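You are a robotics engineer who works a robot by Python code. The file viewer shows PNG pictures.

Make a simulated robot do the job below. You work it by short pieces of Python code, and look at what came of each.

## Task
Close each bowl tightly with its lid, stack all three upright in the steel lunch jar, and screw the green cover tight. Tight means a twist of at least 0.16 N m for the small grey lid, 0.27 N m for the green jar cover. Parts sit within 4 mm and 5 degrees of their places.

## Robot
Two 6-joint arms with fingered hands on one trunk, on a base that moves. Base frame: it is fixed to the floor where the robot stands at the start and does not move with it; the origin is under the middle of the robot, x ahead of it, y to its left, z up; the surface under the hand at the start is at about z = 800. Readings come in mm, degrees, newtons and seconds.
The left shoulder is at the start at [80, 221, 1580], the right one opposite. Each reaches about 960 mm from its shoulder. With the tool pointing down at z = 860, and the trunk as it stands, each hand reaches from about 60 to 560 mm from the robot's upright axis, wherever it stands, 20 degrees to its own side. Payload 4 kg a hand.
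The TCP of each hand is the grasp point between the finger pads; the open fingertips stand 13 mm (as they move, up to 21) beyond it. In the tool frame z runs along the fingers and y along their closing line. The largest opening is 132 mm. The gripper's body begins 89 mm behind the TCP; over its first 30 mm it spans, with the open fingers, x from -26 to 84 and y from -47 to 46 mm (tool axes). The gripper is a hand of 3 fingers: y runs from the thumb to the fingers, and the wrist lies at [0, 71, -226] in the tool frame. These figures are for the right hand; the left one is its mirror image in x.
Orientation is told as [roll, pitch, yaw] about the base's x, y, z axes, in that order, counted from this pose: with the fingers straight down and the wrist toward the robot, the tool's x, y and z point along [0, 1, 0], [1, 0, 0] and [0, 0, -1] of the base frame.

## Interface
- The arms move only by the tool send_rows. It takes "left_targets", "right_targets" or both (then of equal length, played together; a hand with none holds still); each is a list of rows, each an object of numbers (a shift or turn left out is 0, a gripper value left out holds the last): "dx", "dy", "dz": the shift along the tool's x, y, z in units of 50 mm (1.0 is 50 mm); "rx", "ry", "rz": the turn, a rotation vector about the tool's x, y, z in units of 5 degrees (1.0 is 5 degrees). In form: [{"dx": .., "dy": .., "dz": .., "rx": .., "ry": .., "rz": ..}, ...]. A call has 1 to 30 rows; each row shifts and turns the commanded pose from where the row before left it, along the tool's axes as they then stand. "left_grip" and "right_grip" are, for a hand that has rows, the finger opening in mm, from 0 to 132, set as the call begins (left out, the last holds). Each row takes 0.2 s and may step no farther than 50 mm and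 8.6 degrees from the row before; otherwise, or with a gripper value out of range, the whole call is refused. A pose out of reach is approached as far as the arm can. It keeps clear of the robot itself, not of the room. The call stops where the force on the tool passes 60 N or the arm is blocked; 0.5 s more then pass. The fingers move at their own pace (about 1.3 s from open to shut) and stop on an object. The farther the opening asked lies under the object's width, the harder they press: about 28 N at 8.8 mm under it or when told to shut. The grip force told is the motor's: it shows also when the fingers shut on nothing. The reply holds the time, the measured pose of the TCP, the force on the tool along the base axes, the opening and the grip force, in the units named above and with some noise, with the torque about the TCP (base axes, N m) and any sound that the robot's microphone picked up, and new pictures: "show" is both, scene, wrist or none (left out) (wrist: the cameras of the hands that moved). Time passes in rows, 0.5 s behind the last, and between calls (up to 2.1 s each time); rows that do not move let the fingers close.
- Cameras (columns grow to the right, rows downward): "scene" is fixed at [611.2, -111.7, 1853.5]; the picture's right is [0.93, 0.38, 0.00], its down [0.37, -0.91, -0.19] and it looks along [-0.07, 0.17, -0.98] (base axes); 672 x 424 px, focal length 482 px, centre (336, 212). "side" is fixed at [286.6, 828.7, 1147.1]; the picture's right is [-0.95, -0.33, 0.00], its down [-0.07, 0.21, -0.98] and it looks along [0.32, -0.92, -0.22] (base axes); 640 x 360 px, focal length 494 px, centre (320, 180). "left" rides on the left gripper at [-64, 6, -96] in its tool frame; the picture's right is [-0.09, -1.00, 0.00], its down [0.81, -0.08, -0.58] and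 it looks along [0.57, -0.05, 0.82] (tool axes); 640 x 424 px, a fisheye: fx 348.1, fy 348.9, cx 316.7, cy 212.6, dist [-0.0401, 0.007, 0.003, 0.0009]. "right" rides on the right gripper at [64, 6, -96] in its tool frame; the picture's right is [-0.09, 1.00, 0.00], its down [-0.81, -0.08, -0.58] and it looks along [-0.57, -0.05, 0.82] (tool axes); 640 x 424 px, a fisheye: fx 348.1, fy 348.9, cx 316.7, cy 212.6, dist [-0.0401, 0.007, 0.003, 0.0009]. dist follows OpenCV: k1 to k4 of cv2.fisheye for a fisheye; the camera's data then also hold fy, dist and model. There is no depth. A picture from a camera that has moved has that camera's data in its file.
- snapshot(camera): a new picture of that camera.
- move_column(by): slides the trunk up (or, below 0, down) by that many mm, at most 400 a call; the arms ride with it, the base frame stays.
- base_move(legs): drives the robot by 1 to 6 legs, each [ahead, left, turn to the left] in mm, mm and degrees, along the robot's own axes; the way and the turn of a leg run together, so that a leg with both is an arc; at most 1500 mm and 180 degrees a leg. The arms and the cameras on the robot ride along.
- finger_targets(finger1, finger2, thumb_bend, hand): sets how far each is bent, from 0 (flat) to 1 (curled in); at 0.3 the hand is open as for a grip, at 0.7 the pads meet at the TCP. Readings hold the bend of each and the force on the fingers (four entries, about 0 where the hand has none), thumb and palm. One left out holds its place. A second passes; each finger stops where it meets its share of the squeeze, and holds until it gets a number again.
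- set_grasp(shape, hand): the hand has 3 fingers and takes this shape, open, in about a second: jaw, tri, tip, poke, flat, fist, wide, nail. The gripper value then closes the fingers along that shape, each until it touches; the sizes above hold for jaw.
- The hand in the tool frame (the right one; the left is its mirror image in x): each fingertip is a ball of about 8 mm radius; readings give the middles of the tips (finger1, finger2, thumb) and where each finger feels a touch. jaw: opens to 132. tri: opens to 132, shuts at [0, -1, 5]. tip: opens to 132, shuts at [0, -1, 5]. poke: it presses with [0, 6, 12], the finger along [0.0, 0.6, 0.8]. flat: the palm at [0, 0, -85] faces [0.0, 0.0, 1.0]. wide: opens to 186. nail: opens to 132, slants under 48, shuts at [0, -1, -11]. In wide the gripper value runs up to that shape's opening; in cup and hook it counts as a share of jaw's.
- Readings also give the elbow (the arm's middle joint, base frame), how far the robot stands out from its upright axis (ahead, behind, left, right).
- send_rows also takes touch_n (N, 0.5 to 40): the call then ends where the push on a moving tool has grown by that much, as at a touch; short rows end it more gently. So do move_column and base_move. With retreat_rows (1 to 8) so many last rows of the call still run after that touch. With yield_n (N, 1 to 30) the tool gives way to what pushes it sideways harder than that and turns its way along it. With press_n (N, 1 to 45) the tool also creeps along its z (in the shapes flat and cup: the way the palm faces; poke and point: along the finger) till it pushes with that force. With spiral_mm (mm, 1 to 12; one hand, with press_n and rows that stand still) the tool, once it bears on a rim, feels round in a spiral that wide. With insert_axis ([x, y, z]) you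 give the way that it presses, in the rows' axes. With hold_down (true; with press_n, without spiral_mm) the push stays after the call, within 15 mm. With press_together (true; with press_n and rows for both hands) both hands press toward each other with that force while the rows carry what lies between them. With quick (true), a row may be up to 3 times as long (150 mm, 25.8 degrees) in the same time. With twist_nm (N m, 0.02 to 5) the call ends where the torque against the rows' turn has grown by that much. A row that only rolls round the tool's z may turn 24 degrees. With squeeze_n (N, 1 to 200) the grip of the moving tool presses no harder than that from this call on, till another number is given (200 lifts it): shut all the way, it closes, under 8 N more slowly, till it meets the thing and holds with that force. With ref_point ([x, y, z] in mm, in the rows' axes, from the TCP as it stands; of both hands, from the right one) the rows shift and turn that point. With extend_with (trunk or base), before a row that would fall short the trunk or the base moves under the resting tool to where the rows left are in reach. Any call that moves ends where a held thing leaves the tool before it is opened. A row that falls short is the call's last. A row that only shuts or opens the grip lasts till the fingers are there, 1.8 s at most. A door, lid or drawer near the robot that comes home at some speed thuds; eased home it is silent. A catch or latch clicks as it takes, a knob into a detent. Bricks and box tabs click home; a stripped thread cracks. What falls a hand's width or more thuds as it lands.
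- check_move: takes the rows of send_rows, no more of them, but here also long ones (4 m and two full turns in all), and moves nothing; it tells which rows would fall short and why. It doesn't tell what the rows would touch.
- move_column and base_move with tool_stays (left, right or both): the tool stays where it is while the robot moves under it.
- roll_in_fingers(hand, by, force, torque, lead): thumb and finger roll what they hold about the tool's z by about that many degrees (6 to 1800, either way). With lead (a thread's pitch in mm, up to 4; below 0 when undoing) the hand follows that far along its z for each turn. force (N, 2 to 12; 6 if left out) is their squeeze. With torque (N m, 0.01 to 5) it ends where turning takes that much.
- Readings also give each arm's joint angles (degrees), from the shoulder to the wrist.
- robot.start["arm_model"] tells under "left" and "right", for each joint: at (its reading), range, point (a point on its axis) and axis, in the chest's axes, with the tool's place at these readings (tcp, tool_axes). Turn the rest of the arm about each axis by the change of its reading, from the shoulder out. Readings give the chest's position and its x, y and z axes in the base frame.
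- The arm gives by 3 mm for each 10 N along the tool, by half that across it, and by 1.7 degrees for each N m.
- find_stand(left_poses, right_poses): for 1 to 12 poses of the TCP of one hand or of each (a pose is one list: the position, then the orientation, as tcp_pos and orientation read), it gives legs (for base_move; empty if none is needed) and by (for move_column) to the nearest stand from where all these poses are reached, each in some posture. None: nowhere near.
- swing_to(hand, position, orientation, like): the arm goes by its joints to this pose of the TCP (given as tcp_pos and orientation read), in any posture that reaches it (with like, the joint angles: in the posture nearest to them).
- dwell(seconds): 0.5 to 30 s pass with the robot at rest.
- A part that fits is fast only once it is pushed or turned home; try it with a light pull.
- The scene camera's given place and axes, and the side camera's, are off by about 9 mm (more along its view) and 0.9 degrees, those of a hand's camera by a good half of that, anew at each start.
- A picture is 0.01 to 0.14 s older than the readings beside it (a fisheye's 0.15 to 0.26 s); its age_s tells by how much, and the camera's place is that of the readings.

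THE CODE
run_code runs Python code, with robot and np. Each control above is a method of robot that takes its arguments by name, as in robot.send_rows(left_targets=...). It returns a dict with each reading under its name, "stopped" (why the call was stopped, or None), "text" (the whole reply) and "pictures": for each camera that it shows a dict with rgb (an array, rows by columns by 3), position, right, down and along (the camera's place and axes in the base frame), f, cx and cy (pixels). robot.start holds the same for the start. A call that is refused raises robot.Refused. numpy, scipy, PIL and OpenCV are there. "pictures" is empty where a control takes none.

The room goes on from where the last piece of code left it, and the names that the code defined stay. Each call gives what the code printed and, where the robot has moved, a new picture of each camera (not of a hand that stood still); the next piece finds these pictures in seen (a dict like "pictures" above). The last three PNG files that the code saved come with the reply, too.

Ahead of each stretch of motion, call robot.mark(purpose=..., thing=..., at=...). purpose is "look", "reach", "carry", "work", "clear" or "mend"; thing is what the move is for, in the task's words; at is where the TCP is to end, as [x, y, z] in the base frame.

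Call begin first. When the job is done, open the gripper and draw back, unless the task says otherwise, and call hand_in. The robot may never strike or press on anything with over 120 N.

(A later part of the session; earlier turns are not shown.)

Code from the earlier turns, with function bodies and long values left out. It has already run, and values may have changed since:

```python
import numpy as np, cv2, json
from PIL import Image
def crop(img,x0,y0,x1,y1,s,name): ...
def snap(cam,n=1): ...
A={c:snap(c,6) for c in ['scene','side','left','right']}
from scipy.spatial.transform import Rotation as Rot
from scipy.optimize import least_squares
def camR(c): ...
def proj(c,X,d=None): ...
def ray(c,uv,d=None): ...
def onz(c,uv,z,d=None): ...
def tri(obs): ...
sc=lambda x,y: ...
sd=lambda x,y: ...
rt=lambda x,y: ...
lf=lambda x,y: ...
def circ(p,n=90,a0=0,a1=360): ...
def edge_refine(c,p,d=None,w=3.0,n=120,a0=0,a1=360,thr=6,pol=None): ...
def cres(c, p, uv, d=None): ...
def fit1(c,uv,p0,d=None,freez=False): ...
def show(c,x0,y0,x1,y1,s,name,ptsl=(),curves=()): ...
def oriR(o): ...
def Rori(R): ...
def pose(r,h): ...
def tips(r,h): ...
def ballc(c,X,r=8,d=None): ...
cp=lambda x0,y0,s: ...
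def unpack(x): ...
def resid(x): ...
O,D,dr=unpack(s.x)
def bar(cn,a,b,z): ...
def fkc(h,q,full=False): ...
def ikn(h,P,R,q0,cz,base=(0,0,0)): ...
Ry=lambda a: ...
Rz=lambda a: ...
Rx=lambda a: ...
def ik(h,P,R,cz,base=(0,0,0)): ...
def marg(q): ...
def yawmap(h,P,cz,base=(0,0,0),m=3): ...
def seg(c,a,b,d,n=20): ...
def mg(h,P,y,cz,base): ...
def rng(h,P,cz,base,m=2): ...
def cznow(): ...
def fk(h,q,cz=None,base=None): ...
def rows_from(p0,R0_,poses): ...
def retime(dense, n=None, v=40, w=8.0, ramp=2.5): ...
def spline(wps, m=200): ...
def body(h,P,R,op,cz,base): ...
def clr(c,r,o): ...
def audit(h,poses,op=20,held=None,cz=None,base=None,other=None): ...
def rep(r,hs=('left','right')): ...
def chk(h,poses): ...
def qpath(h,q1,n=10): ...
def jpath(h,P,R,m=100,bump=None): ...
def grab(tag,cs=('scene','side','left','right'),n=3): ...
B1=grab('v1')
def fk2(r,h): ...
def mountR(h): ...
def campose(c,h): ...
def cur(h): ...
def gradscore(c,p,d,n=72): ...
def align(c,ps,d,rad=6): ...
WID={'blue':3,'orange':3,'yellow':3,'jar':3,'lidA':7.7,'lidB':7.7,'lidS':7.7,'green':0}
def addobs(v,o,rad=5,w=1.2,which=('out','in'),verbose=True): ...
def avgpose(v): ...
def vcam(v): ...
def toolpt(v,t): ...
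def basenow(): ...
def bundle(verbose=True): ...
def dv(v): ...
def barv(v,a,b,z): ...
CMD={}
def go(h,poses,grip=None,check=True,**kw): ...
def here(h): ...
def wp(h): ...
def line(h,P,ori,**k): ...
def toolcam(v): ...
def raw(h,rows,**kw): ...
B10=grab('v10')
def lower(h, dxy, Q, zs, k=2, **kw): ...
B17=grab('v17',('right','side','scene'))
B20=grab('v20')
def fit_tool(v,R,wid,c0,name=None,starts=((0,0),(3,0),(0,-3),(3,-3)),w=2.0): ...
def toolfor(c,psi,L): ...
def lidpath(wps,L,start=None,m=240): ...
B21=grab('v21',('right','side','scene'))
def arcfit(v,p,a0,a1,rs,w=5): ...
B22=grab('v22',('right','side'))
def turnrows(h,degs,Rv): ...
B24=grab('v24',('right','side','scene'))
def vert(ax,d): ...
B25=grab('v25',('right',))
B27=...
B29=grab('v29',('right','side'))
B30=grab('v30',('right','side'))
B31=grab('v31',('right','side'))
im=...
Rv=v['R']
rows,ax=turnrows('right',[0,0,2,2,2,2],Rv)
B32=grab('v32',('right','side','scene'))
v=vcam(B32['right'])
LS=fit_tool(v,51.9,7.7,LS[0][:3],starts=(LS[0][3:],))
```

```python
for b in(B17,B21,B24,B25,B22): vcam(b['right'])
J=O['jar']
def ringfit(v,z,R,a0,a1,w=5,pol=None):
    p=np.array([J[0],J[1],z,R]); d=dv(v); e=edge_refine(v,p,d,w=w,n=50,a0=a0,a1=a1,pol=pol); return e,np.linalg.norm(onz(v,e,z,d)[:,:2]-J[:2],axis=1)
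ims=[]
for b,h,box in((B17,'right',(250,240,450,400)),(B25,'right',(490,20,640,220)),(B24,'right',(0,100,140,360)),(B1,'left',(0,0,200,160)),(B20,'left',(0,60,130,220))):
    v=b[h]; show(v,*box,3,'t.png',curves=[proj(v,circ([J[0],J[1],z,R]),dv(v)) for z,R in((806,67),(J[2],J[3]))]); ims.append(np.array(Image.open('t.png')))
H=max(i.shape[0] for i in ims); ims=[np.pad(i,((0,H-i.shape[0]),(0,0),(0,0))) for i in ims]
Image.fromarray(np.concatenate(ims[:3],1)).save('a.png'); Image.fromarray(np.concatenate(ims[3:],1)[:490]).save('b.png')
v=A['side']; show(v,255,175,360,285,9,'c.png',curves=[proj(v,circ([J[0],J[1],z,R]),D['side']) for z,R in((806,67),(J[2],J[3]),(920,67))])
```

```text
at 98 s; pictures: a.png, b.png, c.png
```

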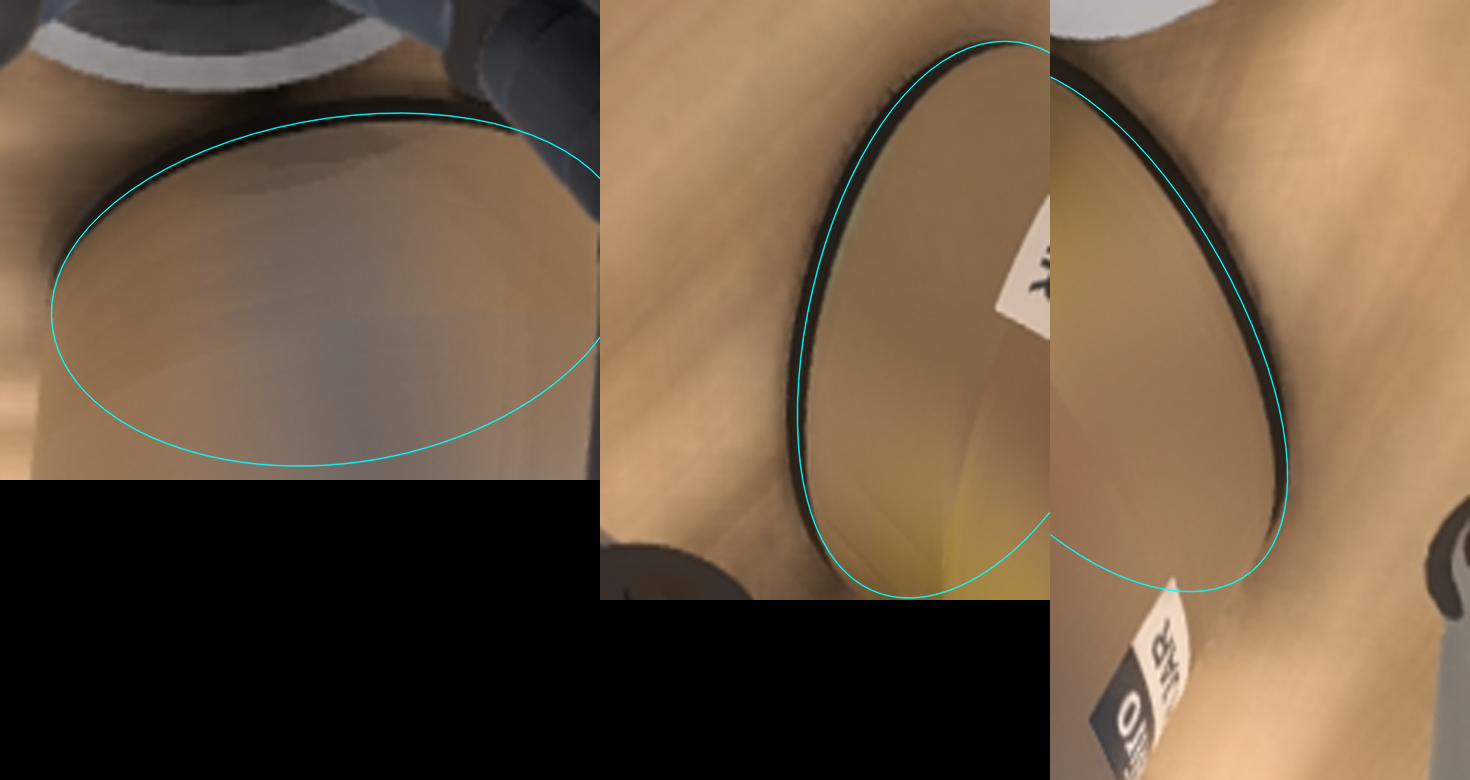

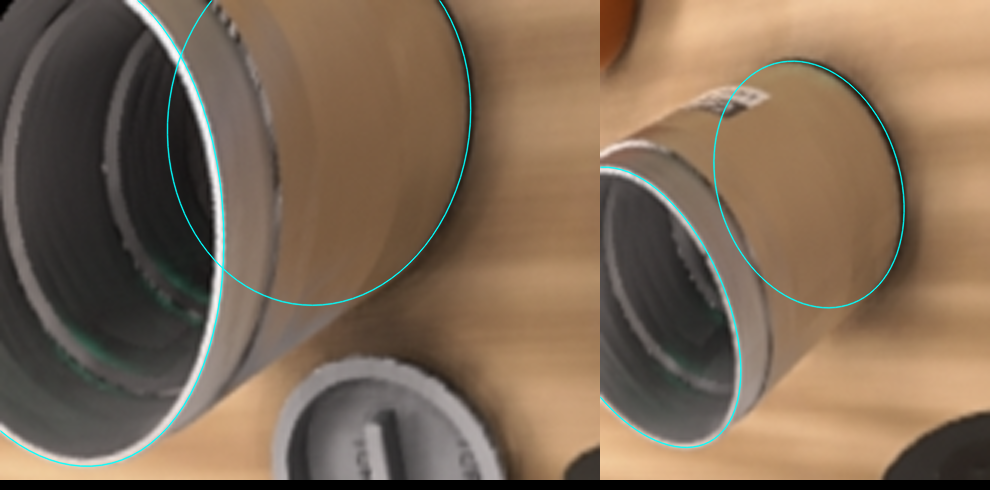

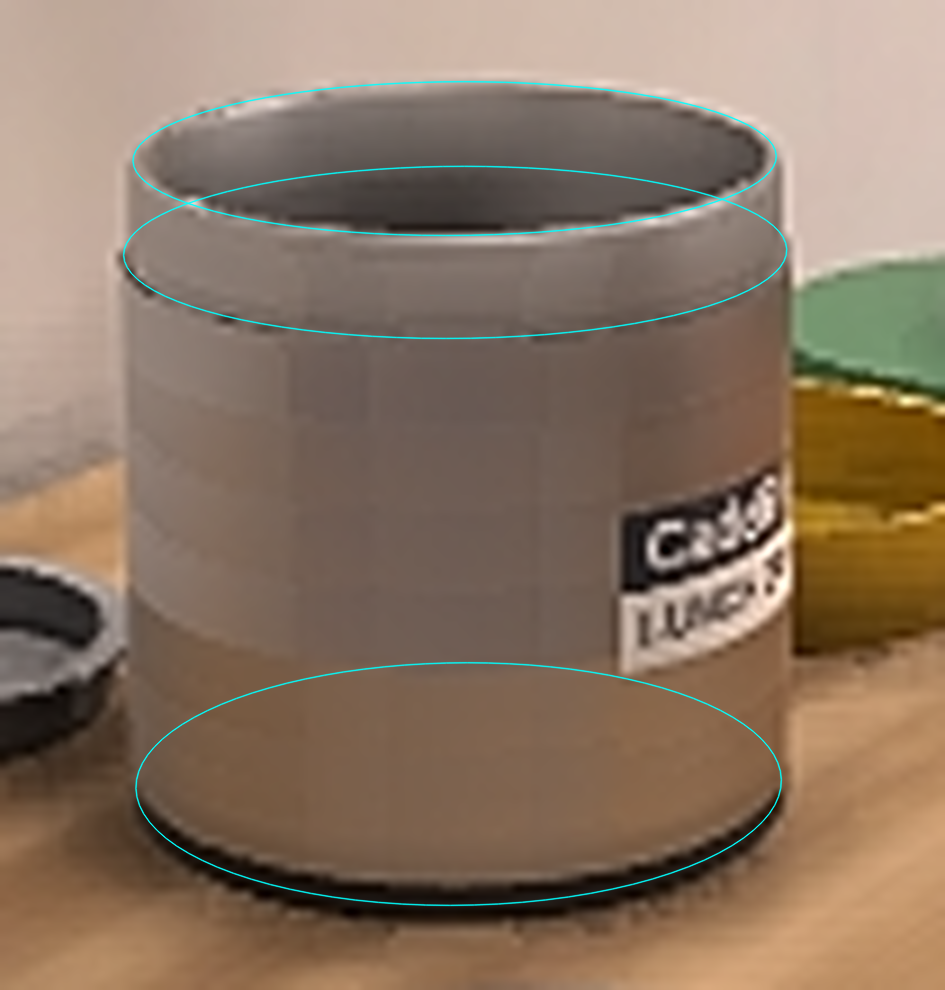

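```python
v=B32['right']; CMD['right']=(v['tcp']-[0,0,7],v['R'])
Lx=np.array([-0.2,2.0,-1.5,4.5,-2.0]); c0=v['tcp']+v['R']@LS[0][:3]
dn=lidpath([[c0[0],c0[1],c0[2]-7,-20.6],[c0[0]+1,c0[1],872,-26],[438,-102,955,-68],[492,-62,1000,-98],[J[0],J[1],997,-115]],Lx,CMD['right'])
ps=retime(dn,v=27,w=7,ramp=4); audit('right',ps,10,held=(52,43))
audit('right',[toolfor([J[0],J[1],z],-115,Lx) for z in range(990,840,-20)],10)
robot.mark(purpose='carry',thing='orange bowl',at=[586,-2,851])
r=go('right',ps)
B33=grab('v33',('right','side','scene')); v=vcam(B33['right']); LS=fit_tool(v,51.9,7.7,Lx[:3],starts=(Lx[3:],(7,-2))); print(LS,v['tcp'],ps[-1][0])
def lidnow(v,L):
    Q=v['R']@Rot.from_rotvec([*L[3:],0],degrees=True).as_matrix(); return v['tcp']+v['R']@L[:3],Q[:,2]
lc,axl=lidnow(v,LS[0]); print(lc,axl)
show(B33['side'],250,130,370,230,10,'a.png',curves=[proj(B33['side'],circ(J),D['side']),proj(B33['side'],circ([*lc,51.9]),D['side']),proj(B33['side'],circ([*(lc+axl*43),51]),D['side'])])
show(v,130,0,510,160,4,'b.png',curves=[proj(v,circ(J),D['right']),proj(v,circ(J-[0,0,0,2.3]),D['right'])])
```

```text
right 19 rows; margins [12, 11, 9, 9, 10, 11, 13, 16, 18, 21, 24, 27, 30, 35, 38, 41, 40, 39, 38] {'wall': (146, 'cam', 18), 'table': (25, 'tip', 0), 'jar': (41, 'tip', 18), 'arm': (236, 'wrist/fore', 18), 'held-jar': (14, 'held', 18)}
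right 8 rows; margins [39, 40, 42, 44, 45, 45, 39, 32] {'wall': (146, 'cam', 7), 'table': (32, 'tip', 7), 'jar': (-65, 'tip', 7), 'arm': (237, 'wrist/fore', 0)}
t 102.0 stopped: None | chest z 1581.6 base [52.6, 0.5, 0.0]
  right [587.9, -4.8, 996.3] [1.7, -4.4, -115.5] F [-0.6, -0.4, -1.9] T [-0.01, -0.02, 0.04] open 7.5 grip 28.7 [13.2, 12.4, 0.0, 0.1, 26.0, 0.0] q [-21.8, 12.0, 0.0, 85.1, 23.7, -70.1, 134.0]
  extra {'right_touch': [[10.6, 5.4, 4.2], [-12.4, 6.5, 3.8], [-0.8, -3.2, 3.2]], "right joints allow a turn about the tool's z of": [30.0, -80.0]}
(array([-0.07,  2.25, -1.59,  6.8 , -2.31]), 165, 218) [587.70630815  -3.72365939 996.29651179] [587.16659916  -0.60889697 995.35562323]
[586.68766121  -5.58776505 998.05235021] [ 0.00733245  0.04258362 -0.999066  ]
at 102 s; pictures: scene, right, side, a.png, b.png
```

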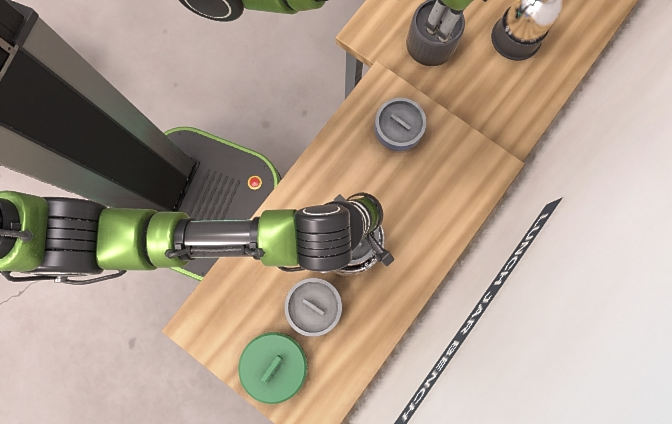

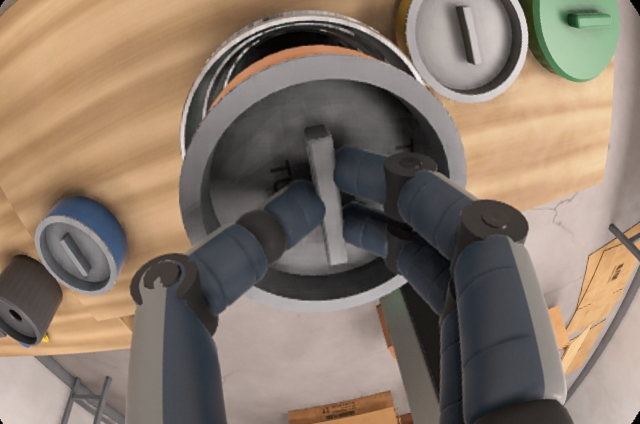

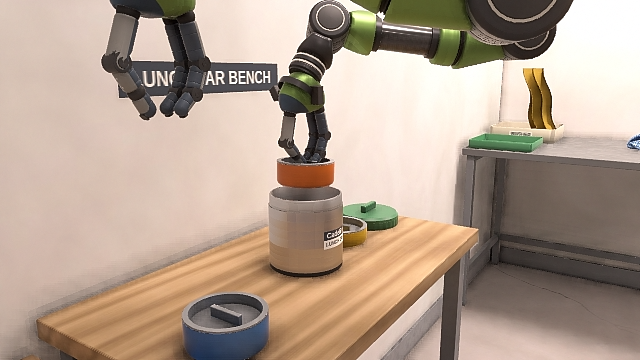

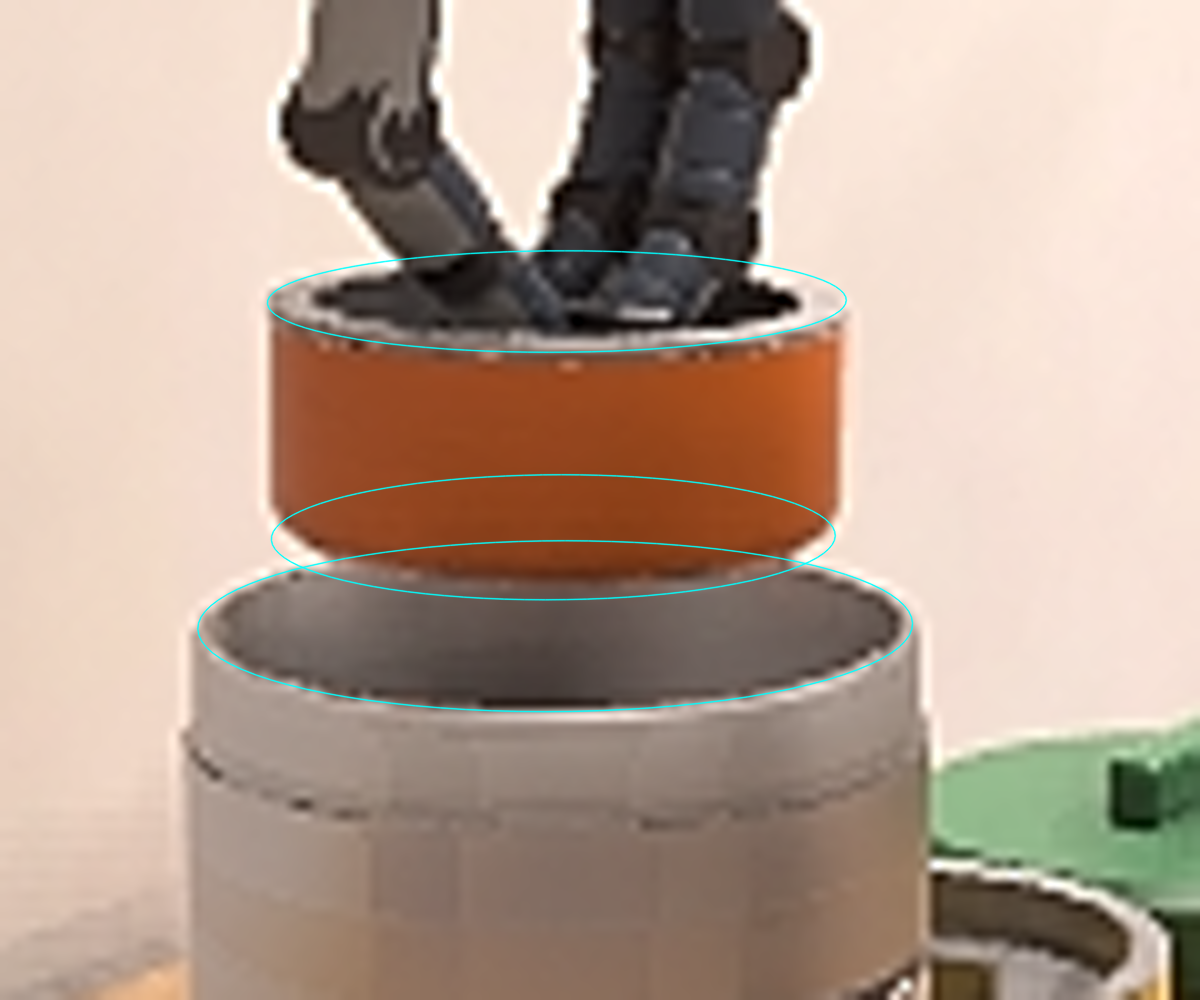

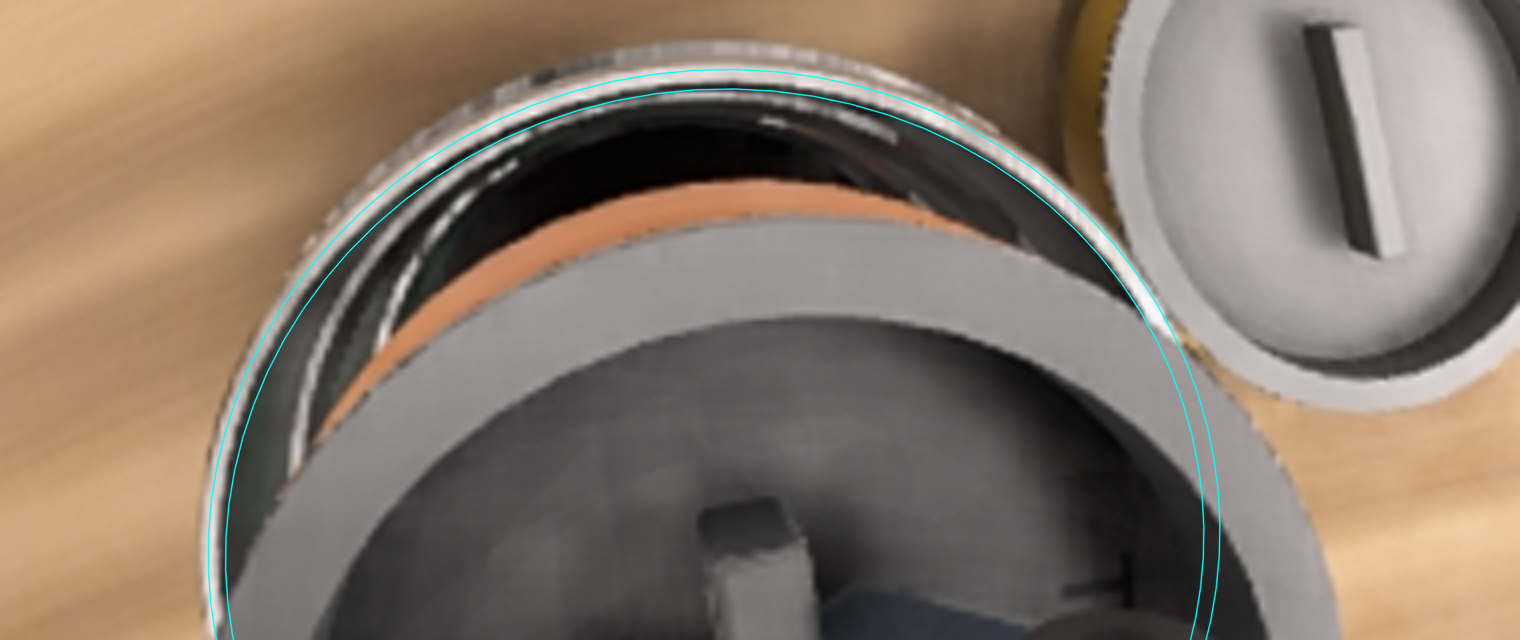

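```python
def stepfit(obs):
    def fn(y): return np.concatenate([cres(v,np.array([J[0],J[1],y[0],y[1]]),np.array(uv),dv(v)) for v,uv in obs])
    s=least_squares(fn,[880,58]); return s.x.round(1),s.fun.round(1)
fs=cp(305,195,12); fl=cp(0,0,3); fr=cp(250,130,3); fb=cp(130,0,4)
print('step1 mid',stepfit([(B32['scene'],[fs(540,183),fs(900,530),fs(175,520),fs(750,250),fs(285,280)]),(B1['left'],[fl(8,170),fl(25,80),fl(45,320),fl(110,378)]),(B20['right'],[fr(300,708),fr(160,670),fr(450,682)])]))
print('step2 mid',stepfit([(B32['scene'],[fs(530,247),fs(852,570),fs(208,520),fs(750,335),fs(250,405)]),(B1['left'],[fl(112,160),fl(125,70),fl(135,260)]),(B20['right'],[fr(290,578),fr(380,560)])]))
v=B33['right']; c,n_,es=arcfit(v,J+[0,0,0,0],-25-85,-25+50,[63.2],w=2.5); print(c,n_)
addobs(v,'jar',rad=2,w=1.5)
```

```text
step1 mid (array([898.9,  60.7]), array([-0.2, -0.4,  0.4, -0.6, -0.1,  1. ,  1. , -0.8, -0.4,  0.2,  1. , -1.6]))
step2 mid (array([850. ,  57.5]), array([-0.3,  0.3,  0.3, -0.1,  0.1,  0.7,  0.1, -1.7, -0.4,  1.2]))
[586.35715412  -1.79805426] 48
v33 right jar  out:44 [586.7  -2.  939.4  65. ] in:53 [586.8  -2.  939.4  62.8]
at 102 s; pictures: none, as the robot has not moved
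```

```python
JC=np.array([586.4,-2.0])
dt=v['R'].T@np.array([-0.4,3.0,0])
r=lower('right',dt[:2],[-0.8,0.3,0],[4,8,12,15,16,15,12,8,4],k=3)
B34=grab('v34',('right',)); v=vcam(B34['right']); LS=fit_tool(v,51.9,7.7,LS[0][:3],starts=(LS[0][3:],)); print(LS,v['tcp'])
lc,axl=lidnow(v,LS[0]); print(lc,axl,'bottom',lc+43*axl)
JF=fit_tool(v,62.8,0,v['R'].T@(np.r_[JC,939.4]-v['tcp']),starts=((5,-2),),name='a.png'); print(JF,lidnow(v,JF[0]))
```

```text
t 104.4 stopped: None | chest z 1581.6 base [52.6, 0.5, 0.0]
  right [587.5, -1.4, 902.0] [1.8, -4.9, -115.6] F [0.4, -0.4, -0.8] T [-0.03, 0.02, -0.04] open 7.5 grip 28.3 [13.3, 12.5, 0.0, 0.0, 26.0, 0.1] q [-22.5, 14.4, 0.0, 66.1, 26.5, -54.9, 126.9]
  extra {'right_touch': [[11.2, 4.4, 3.7], [-12.7, 5.8, 4.5], [-0.2, -3.1, 2.8]], "right joints allow a turn about the tool's z of": [30.0, -80.0]}
(array([-0.15,  2.22, -1.42,  6.56, -2.34]), 144, 209) [586.77370707  -0.35033554 902.37758634]
[585.69624839  -2.15223648 903.97744128] [ 0.0025367   0.03059356 -0.99952869] bottom [585.80532662  -0.83671333 860.99770767]
(array([  0.63,   6.06, -36.2 ,   4.98,  -1.71]), 110, 114) (array([585.09277156,  -2.80051443, 938.96626737]), array([ 0.00056544,  0.00097648, -0.99999936]))
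at 104 s; pictures: scene, right, side, a.png
```

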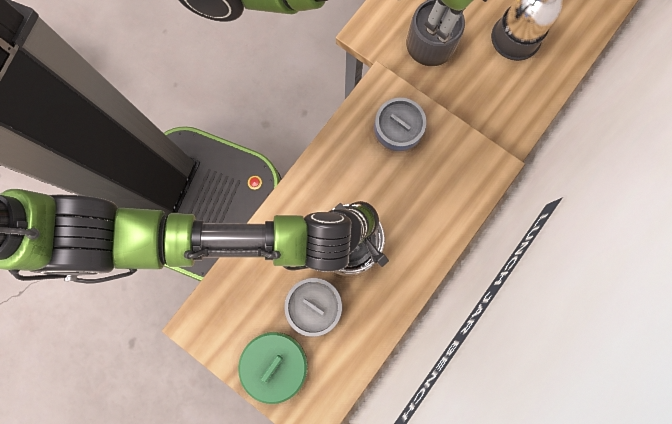

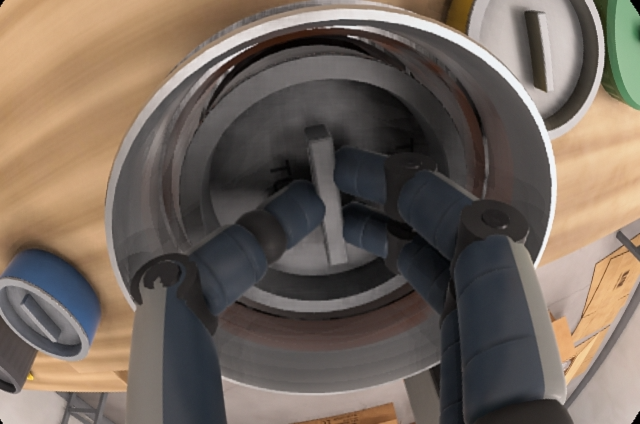

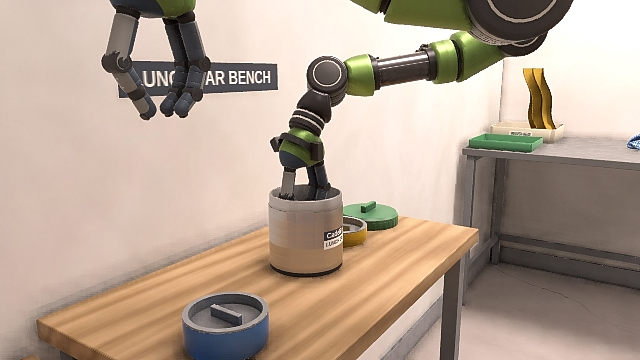

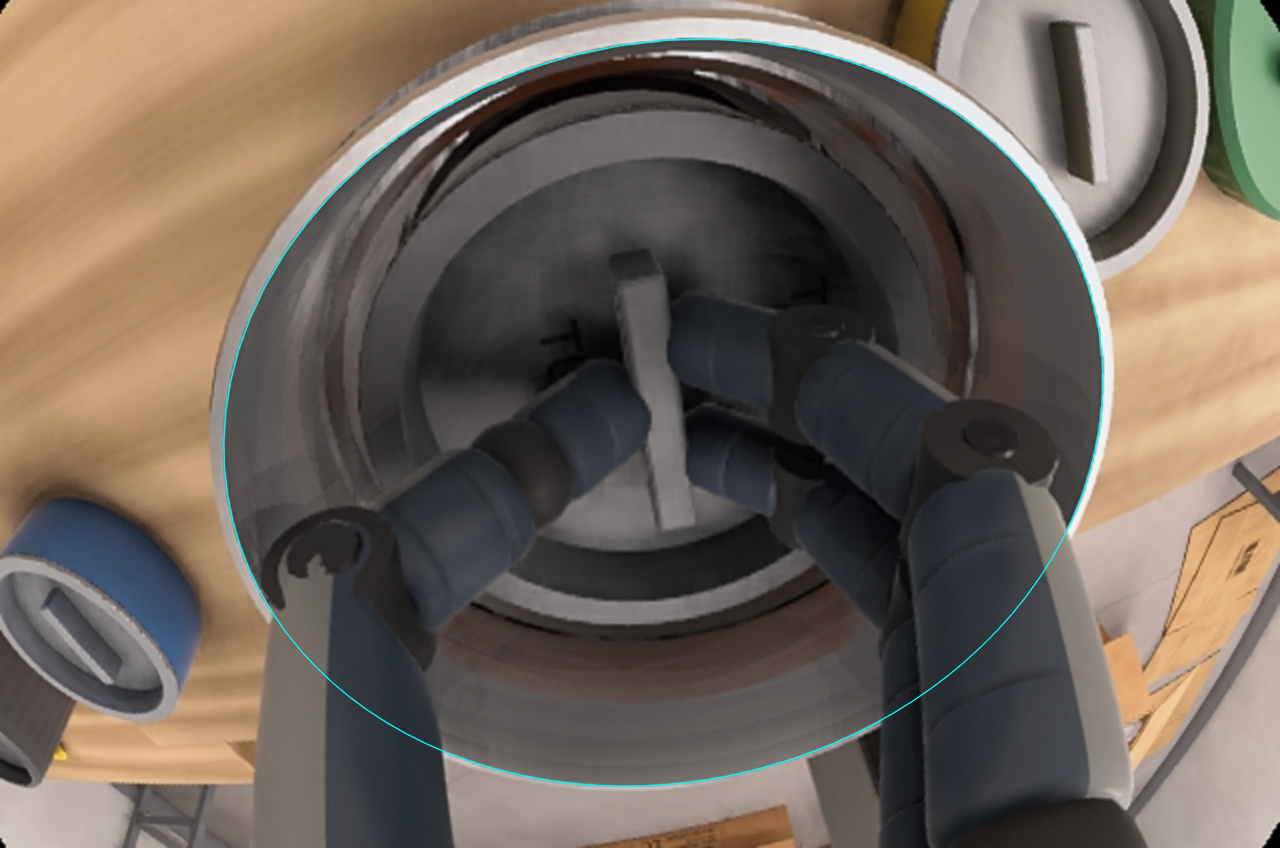

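```python
q=toolcam(v); f=cp(0,0,2)
def onx(uv,x):
    o,Dd=ray(q,uv,D['right']); return o+Dd*((x-o[0])/Dd[:,0])[:,None]
Rt=v['R']; jc=JF[0][:3]; ja=Rot.from_rotvec([*JF[0][3:],0],degrees=True).as_matrix()[:,2]
def radial(X):
    d=X-jc; h=d@ja; return np.c_[np.linalg.norm(d-h[:,None]*ja,axis=1),939.4-h].round(1)
for x in(8,10,12):
    X=onx([f(325,552),f(262,575),f(275,535),f(275,608)],x); print(x,X.round(1).tolist(),radial(X).tolist())
for x in(20,22):
    X=onx([f(992,437),f(1057,462)],x); print(x,X.round(1).tolist(),radial(X).tolist())
```

```text
8 [[8.0, -43.8, -38.8], [8.0, -52.7, -43.2], [8.0, -53.8, -35.1], [8.0, -48.1, -49.0]] [[50.5, 937.9], [59.6, 941.5], [60.0, 933.4], [55.5, 947.7]]
10 [[10.0, -42.2, -40.9], [10.0, -50.8, -45.1], [10.0, -51.9, -37.3], [10.0, -46.3, -50.8]] [[49.4, 940.1], [58.2, 943.6], [58.6, 935.8], [54.2, 949.6]]
12 [[12.0, -40.7, -42.9], [12.0, -48.9, -47.0], [12.0, -50.0, -39.5], [12.0, -44.6, -52.5]] [[48.5, 942.4], [56.8, 945.7], [57.3, 938.2], [53.1, 951.6]]
20 [[20.0, 41.3, -40.5], [20.0, 47.8, -46.3]] [[39.7, 947.3], [44.9, 953.7]]
22 [[22.0, 39.7, -43.0], [22.0, 45.8, -48.6]] [[39.0, 949.7], [43.8, 955.9]]
at 104 s; pictures: none, as the robot has not moved
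```

```python
r=lower('right',[-0.3,2.0],[1.5,0,0],[3,4,5,5,5,5,5,5,4,3]+[2]*7,k=2,touch_n=3)
B35=grab('v35',('right','side')); v=vcam(B35['right']); LS=fit_tool(v,51.9,7.7,LS[0][:3],starts=(LS[0][3:],(3,-2)),name='a.png'); print(LS,v['tcp'])
lc,axl=lidnow(v,LS[0]); print(lc,axl,'bottom',lc+43*axl)
crop(B35['side']['rgb'],250,130,370,230,10,'b.png')
```

```text
t 108.0 stopped: stopped in row 16 (right hand): the force on the tool changed by as much as was asked; the commanded pose now lies on the row's line, as far along as the tool got | chest z 1581.6 base [52.6, 0.5, 0.0]
  right [585.9, -2.5, 851.2] [2.0, -3.9, -115.7] F [0.0, -0.2, 0.0] T [-0.06, 0.02, -0.04] open 6.8 grip 27.5 [13.1, 12.7, 0.1, 0.1, 26.1, 0.0] q [-22.1, 17.3, 0.0, 52.9, 31.8, -45.3, 119.2]
  extra {'right_touch': [[10.4, 5.3, 3.6], [-11.9, 5.8, 4.6], [0.2, -3.0, 3.3]], "right joints allow a turn about the tool's z of": [30.0, -50.0], 'stopped in row 16 (right hand)': "the force on the tool changed by as much as was asked; the commanded pose now lies on the row's line, as far along as the tool got"}
(array([-0.12,  1.78, -1.34,  4.1 , -2.14]), 168, 211) [585.81029996  -1.84048013 851.88464032]
[584.93026953  -3.28696684 853.33778266] [-0.00096954  0.00423106 -0.99999058] bottom [584.88857948  -3.10503106 810.33818776]
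at 108 s; pictures: scene, right, side, a.png, b.png
```

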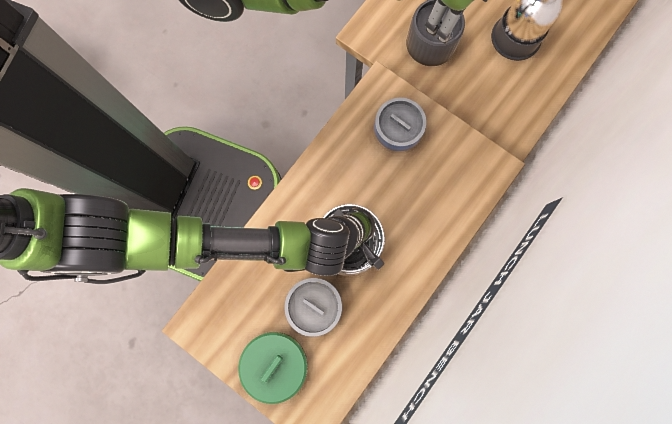

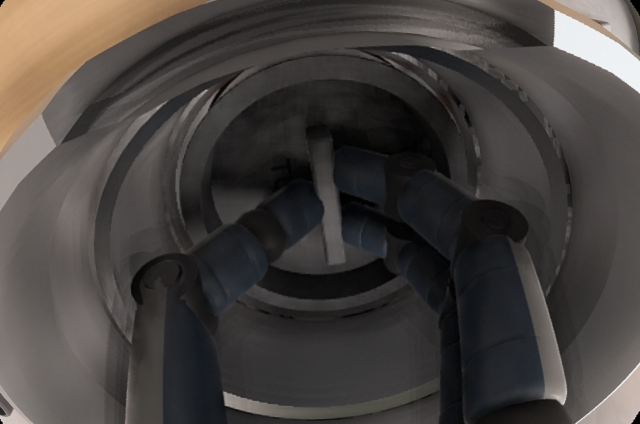

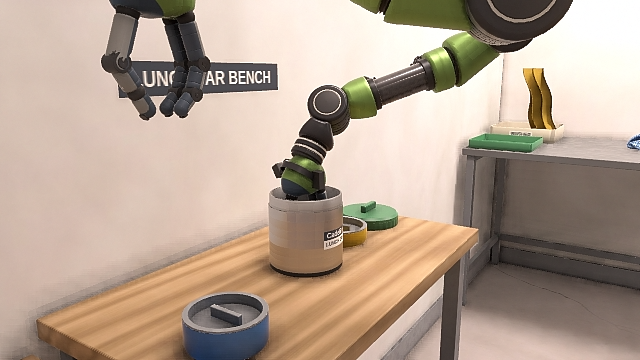

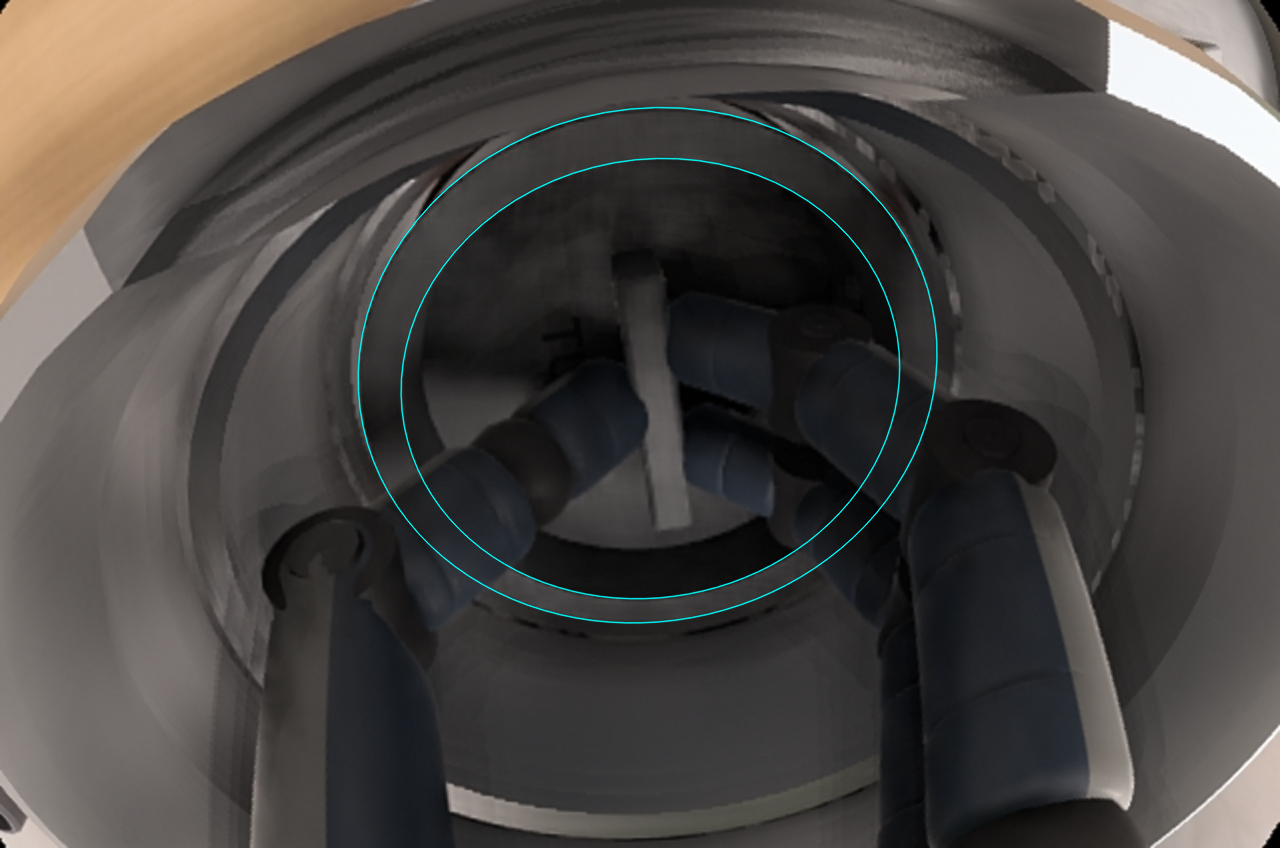

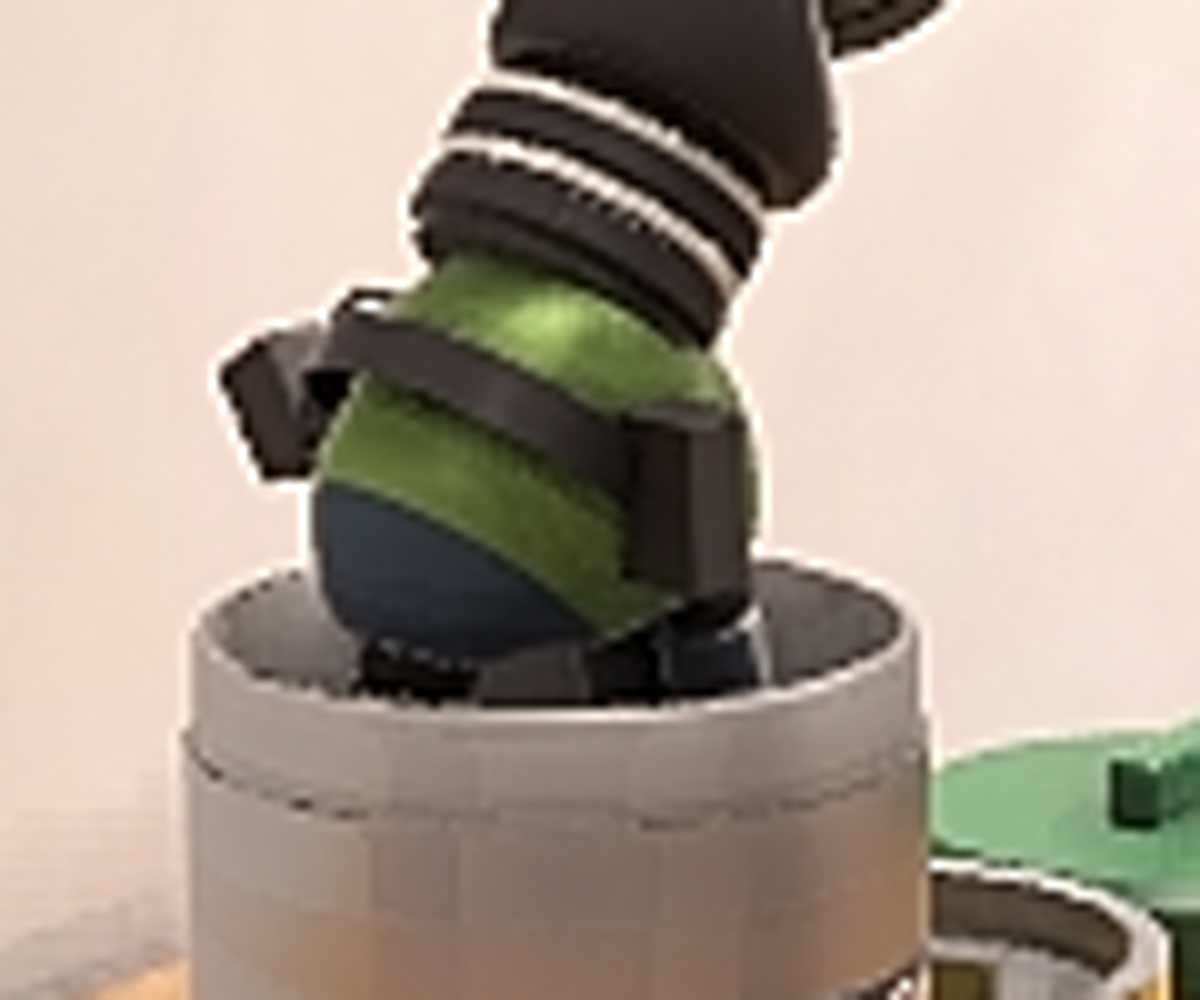

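```python
for k in('yellowL','blueL'): WID[k]=7.6
O['yellowL']=np.array([565.5,-152.5,835.3,59.8]); O['blueL']=np.array([595,288.5,846.5,55.9])
addobs(B33['right'],'yellowL',rad=4,w=1.3); addobs(B20['right'],'yellowL',rad=4,w=1.3); addobs(vcam(B31['right']),'yellowL',rad=4,w=1.5); addobs(B32['scene'],'yellowL',rad=4); addobs(B21['right'],'yellowL',rad=4,w=1.5)
addobs(B20['left'],'blueL',rad=4); addobs(B10['left'],'blueL',rad=4); addobs(B32['scene'],'blueL',rad=4); addobs(B32['side'],'blueL',rad=4)
bundle()
f=cp(130,0,4); print('yellow bar',barv(B33['right'],f(1346,30),f(1392,255),835.3),'blue bar',barv(B20['left'],(237.5,44),(236.5,88),846.5))
pr=CMD['right']=(np.array([585.8,-1.9,851.6]),v['R']); o0=Rori(pr[1]); 
Ly=np.array([0,-0.6,0,2.0,0]); PY,RY=toolfor([*O['yellowL'][:2],860],-101.8,Ly); oY=Rori(RY)
up=[pr]*2+retime([pr,(pr[0]+[0,0,40],pr[1])],n=3,v=20,ramp=2)[:2]
dn=spline([[*pr[0],*o0],[585.8,-2,890,*o0],[585.8,-2.5,945,*o0],[583,-25,976,*o0],[573,-105,972,*((o0+oY)/2)],[PY[0],PY[1]+2,915,*oY],[*PY,*oY]])
psR=[pr]*2+retime(dn,v=32,ramp=4); audit('right',psR[9:],14)
for p,R in psR: print(p.round(0),end=' ')
```

```text
v33 right yellowL  out:69 [ 566.9 -153.2  835.3   59.9] in:83 [ 566.8 -153.1  835.3   52.4]
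v20 right yellowL  out:67 [ 564.1 -154.6  835.3   60.1] in:64 [ 564.1 -154.5  835.3   52.6]
v31 right yellowL  out:68 [ 570.3 -153.3  835.3   60.6] in:74 [ 571.  -153.3  835.3   53.3]
v32 scene yellowL  out:120 [ 565.7 -153.5  835.3   60. ] in:120 [ 565.7 -153.5  835.3   52.5]
v21 right yellowL  out:49 [ 566.9 -153.5  835.3   60.4] in:56 [ 567.1 -153.3  835.3   52.8]
v20 left blueL  out:111 [593.5 287.9 846.5  56.1] in:118 [593.5 288.  846.5  48.5]
v10 left blueL  out:80 [595.9 288.3 846.5  56.3] in:98 [595.8 288.2 846.5  48.6]
v32 scene blueL  out:120 [594.4 289.2 846.5  55.9] in:120 [594.3 289.5 846.5  48.2]
v32 side blueL  out:85 [594.6 287.8 846.5  56. ] in:120 [595.2 287.5 846.5  48.4]
blue [596.3 289.7 844.5  56.1   3.5] [0.4 0.4 0.6]
blueL [594.5 288.9 847.5  55.9   7.6] [0.4 0.4 0.6]
green [ 533.9 -298.9  828.6   66.     0. ] [0.6 0.7 0.8]
jar [586.2  -2.1 939.5  64.8   2.2] [0.4 0.4 0.5]
lidA [510.1 174.1 817.4  59.7   7.4] [0.4 0.4 0.6]
lidB [733.3 203.7 817.4  55.9   7.5] [0.4 0.4 0.6]
lidS [722.8 -19.8 817.3  51.8   7.6] [0.4 0.4 0.6]
orange [ 415.  -115.   840.6   51.9    3.3] [0.5 0.5 0.7]
yellow [ 565.3 -152.6  832.7   60.     3.5] [0.4 0.4 0.8]
yellowL [ 566.1 -153.1  836.    59.8    7.6] [0.4 0.4 0.7]
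scene [ 0.3  -7.49 -6.   -1.14 -0.44  0.45]
side [-3.01 -8.8   9.31  0.24  1.07  0.23]
left [-1.95  1.38  0.4   0.26  0.12  0.56]
right [-3.88  0.25 -4.21  0.27  0.62  0.21]
v0 left shift [ 0.3 -0.1 -0. ] [ 0.02 -0.03 -0.01]
v0 right shift [ 0.3  0.1 -0.3] [0.04 0.06 0.01]
v1 left shift [ 0.6  1.  -0.1] [0.02 0.06 0.07]
v1 right shift [1.2 0.3 0. ] [0.08 0.02 0.03]
v2 left shift [-0.5  0.   0.5] [ 0.01 -0.02 -0.05]
v2 right shift [ 1.2 -1.1 -0.5] [ 0.02  0.01 -0.07]
v3 left shift [-1.5 -0.4 -0.8] [ 0.02 -0.03 -0.01]
v10 left shift [-0.8 -0.  -0.4] [ 0.05 -0.    0.02]
v10 right shift [-0.3  0.6  0.2] [-0.    0.01 -0.06]
v13 right shift [-0.4 -0.2  0.6] [-0.    0.02  0.01]
v17 right shift [-0.2  0.1  1.4] [-0.02  0.01  0.01]
v20 left shift [ 0.7  0.4 -0.3] [-0.06  0.05  0.02]
v20 right shift [ 0.5 -0.6 -1.3] [-0.05 -0.07  0.01]
v21 right shift [ 0.3  0.3 -0.2] [0.   0.02 0.  ]
v31 right shift [-1.7 -0.9 -0.4] [ 0.   -0.16  0.  ]
v33 right shift [-0.4 -0.1 -0.2] [-0.02  0.08  0.08]
cost 127.9
yellow bar (array([ 565.7, -152.8,  835.3]), 49.6, 167.5) blue bar (array([595. , 289.7, 846.5]), 49.7, -17.2)
right 7 rows; margins [39, 36, 35, 38, 41, 44, 45] {'wall': (122, 'cam', 5), 'table': (45, 'tip', 6), 'jar': (20, 'tip', 0), 'arm': (298, 'elbow/elbow', 0)}
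[586.  -2. 852.] [586.  -2. 852.] [586.  -2. 860.] [586.  -2. 875.] [586.  -2. 899.] [586.  -2. 931.] [585.  -8. 961.] [582. -33. 976.] [578. -64. 975.] [574. -96. 973.] [ 570. -124.  962.] [ 567. -144.  937.] [ 566. -152.  907.] [ 566. -153.  884.] [ 566. -154.  868.] [ 566. -154.  860.]
at 108 s; pictures: none, as the robot has not moved
```

```python
robot.mark(purpose='reach',thing='yellow bowl',at=[566,-153,836])
r=go('right',psR,grip=14)
B36=grab('v36'); v=vcam(B36['right']); LY=fit_tool(v,59.8,7.6,[0,-1,24],starts=((2,0),)); print(LY,v['tcp'])
show(B36['scene'],305,195,395,285,10,'a.png',curves=[proj(B36['scene'],circ([586.2,-2.1,z,rr]),D['scene']) for z,rr in((939.4,64.7),(853.3,51.9))])
vl=vcam(B36['left']); CMD['left']=((vl['tcp']+vcam(B20['left'])['tcp'])/2,vl['R'])
Lb=np.array([0,-0.6,0,1.0,0]); PB,RB=toolfor([*O['blueL'][:2],871],-107.2,Lb)
ps=retime(spline([wp('left'),[598,305,940,*Rori(RB)],[*PB,*Rori(RB)]]),v=38,ramp=3.5); audit('left',ps,17)
if r['stopped'] is None:
    robot.mark(purpose='reach',thing='blue bowl',at=[594.5,289,847])
    r=go('left',ps)
    B37=grab('v37',('left',)); v=vcam(B37['left']); LB=fit_tool(v,55.9,7.6,[0,-1,23],starts=((1,0),),name='b.png'); print(LB,v['tcp'])
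```

```text
t 112.1 stopped: None | chest z 1583.0 base [52.6, 0.5, 0.0]
  right [566.2, -155.1, 860.2] [0.1, -2.0, -101.8] F [1.0, 0.6, -0.3] T [0.0, 0.03, -0.03] open 15.0 grip 0.1 [0.0, 0.0, 0.1, 0.0, 0.0, 0.0] q [-0.5, 9.9, 0.0, 64.4, 39.9, -70.0, 89.5]
  extra {"right joints allow a turn about the tool's z of": [60.0, -280.0]}
(array([ 0.27, -2.23, 28.47,  1.91, -0.01]), 177, 233) [ 565.96387559 -154.85276341  859.70673558]
left 10 rows; margins [22, 24, 26, 30, 33, 36, 40, 44, 46, 44] {'wall': (236, 'wrist', 7), 'table': (56, 'tip', 9), 'jar': (169, 'wrist', 9), 'arm': (282, 'elbow/elbow', 9)}
t 114.6 stopped: None | chest z 1583.0 base [52.6, 0.5, 0.0]
  left [594.2, 287.9, 870.4] [0.1, -0.8, -107.1] F [0.9, 0.3, -1.1] T [0.04, 0.01, -0.02] open 17.6 grip 0.0 [0.0, 0.0, 0.0, 0.0, 0.1, 0.0] q [0.3, 12.9, 0.0, 62.0, -40.8, -67.2, -93.6]
  extra {"left joints allow a turn about the tool's z of": [60.0, -90.0]}
(array([ 0.14, -1.72, 24.35,  0.75, -0.16]), 185, 229) [593.69602757 287.46564324 871.20259616]
at 115 s; pictures: scene, right, left, side, a.png, b.png
```

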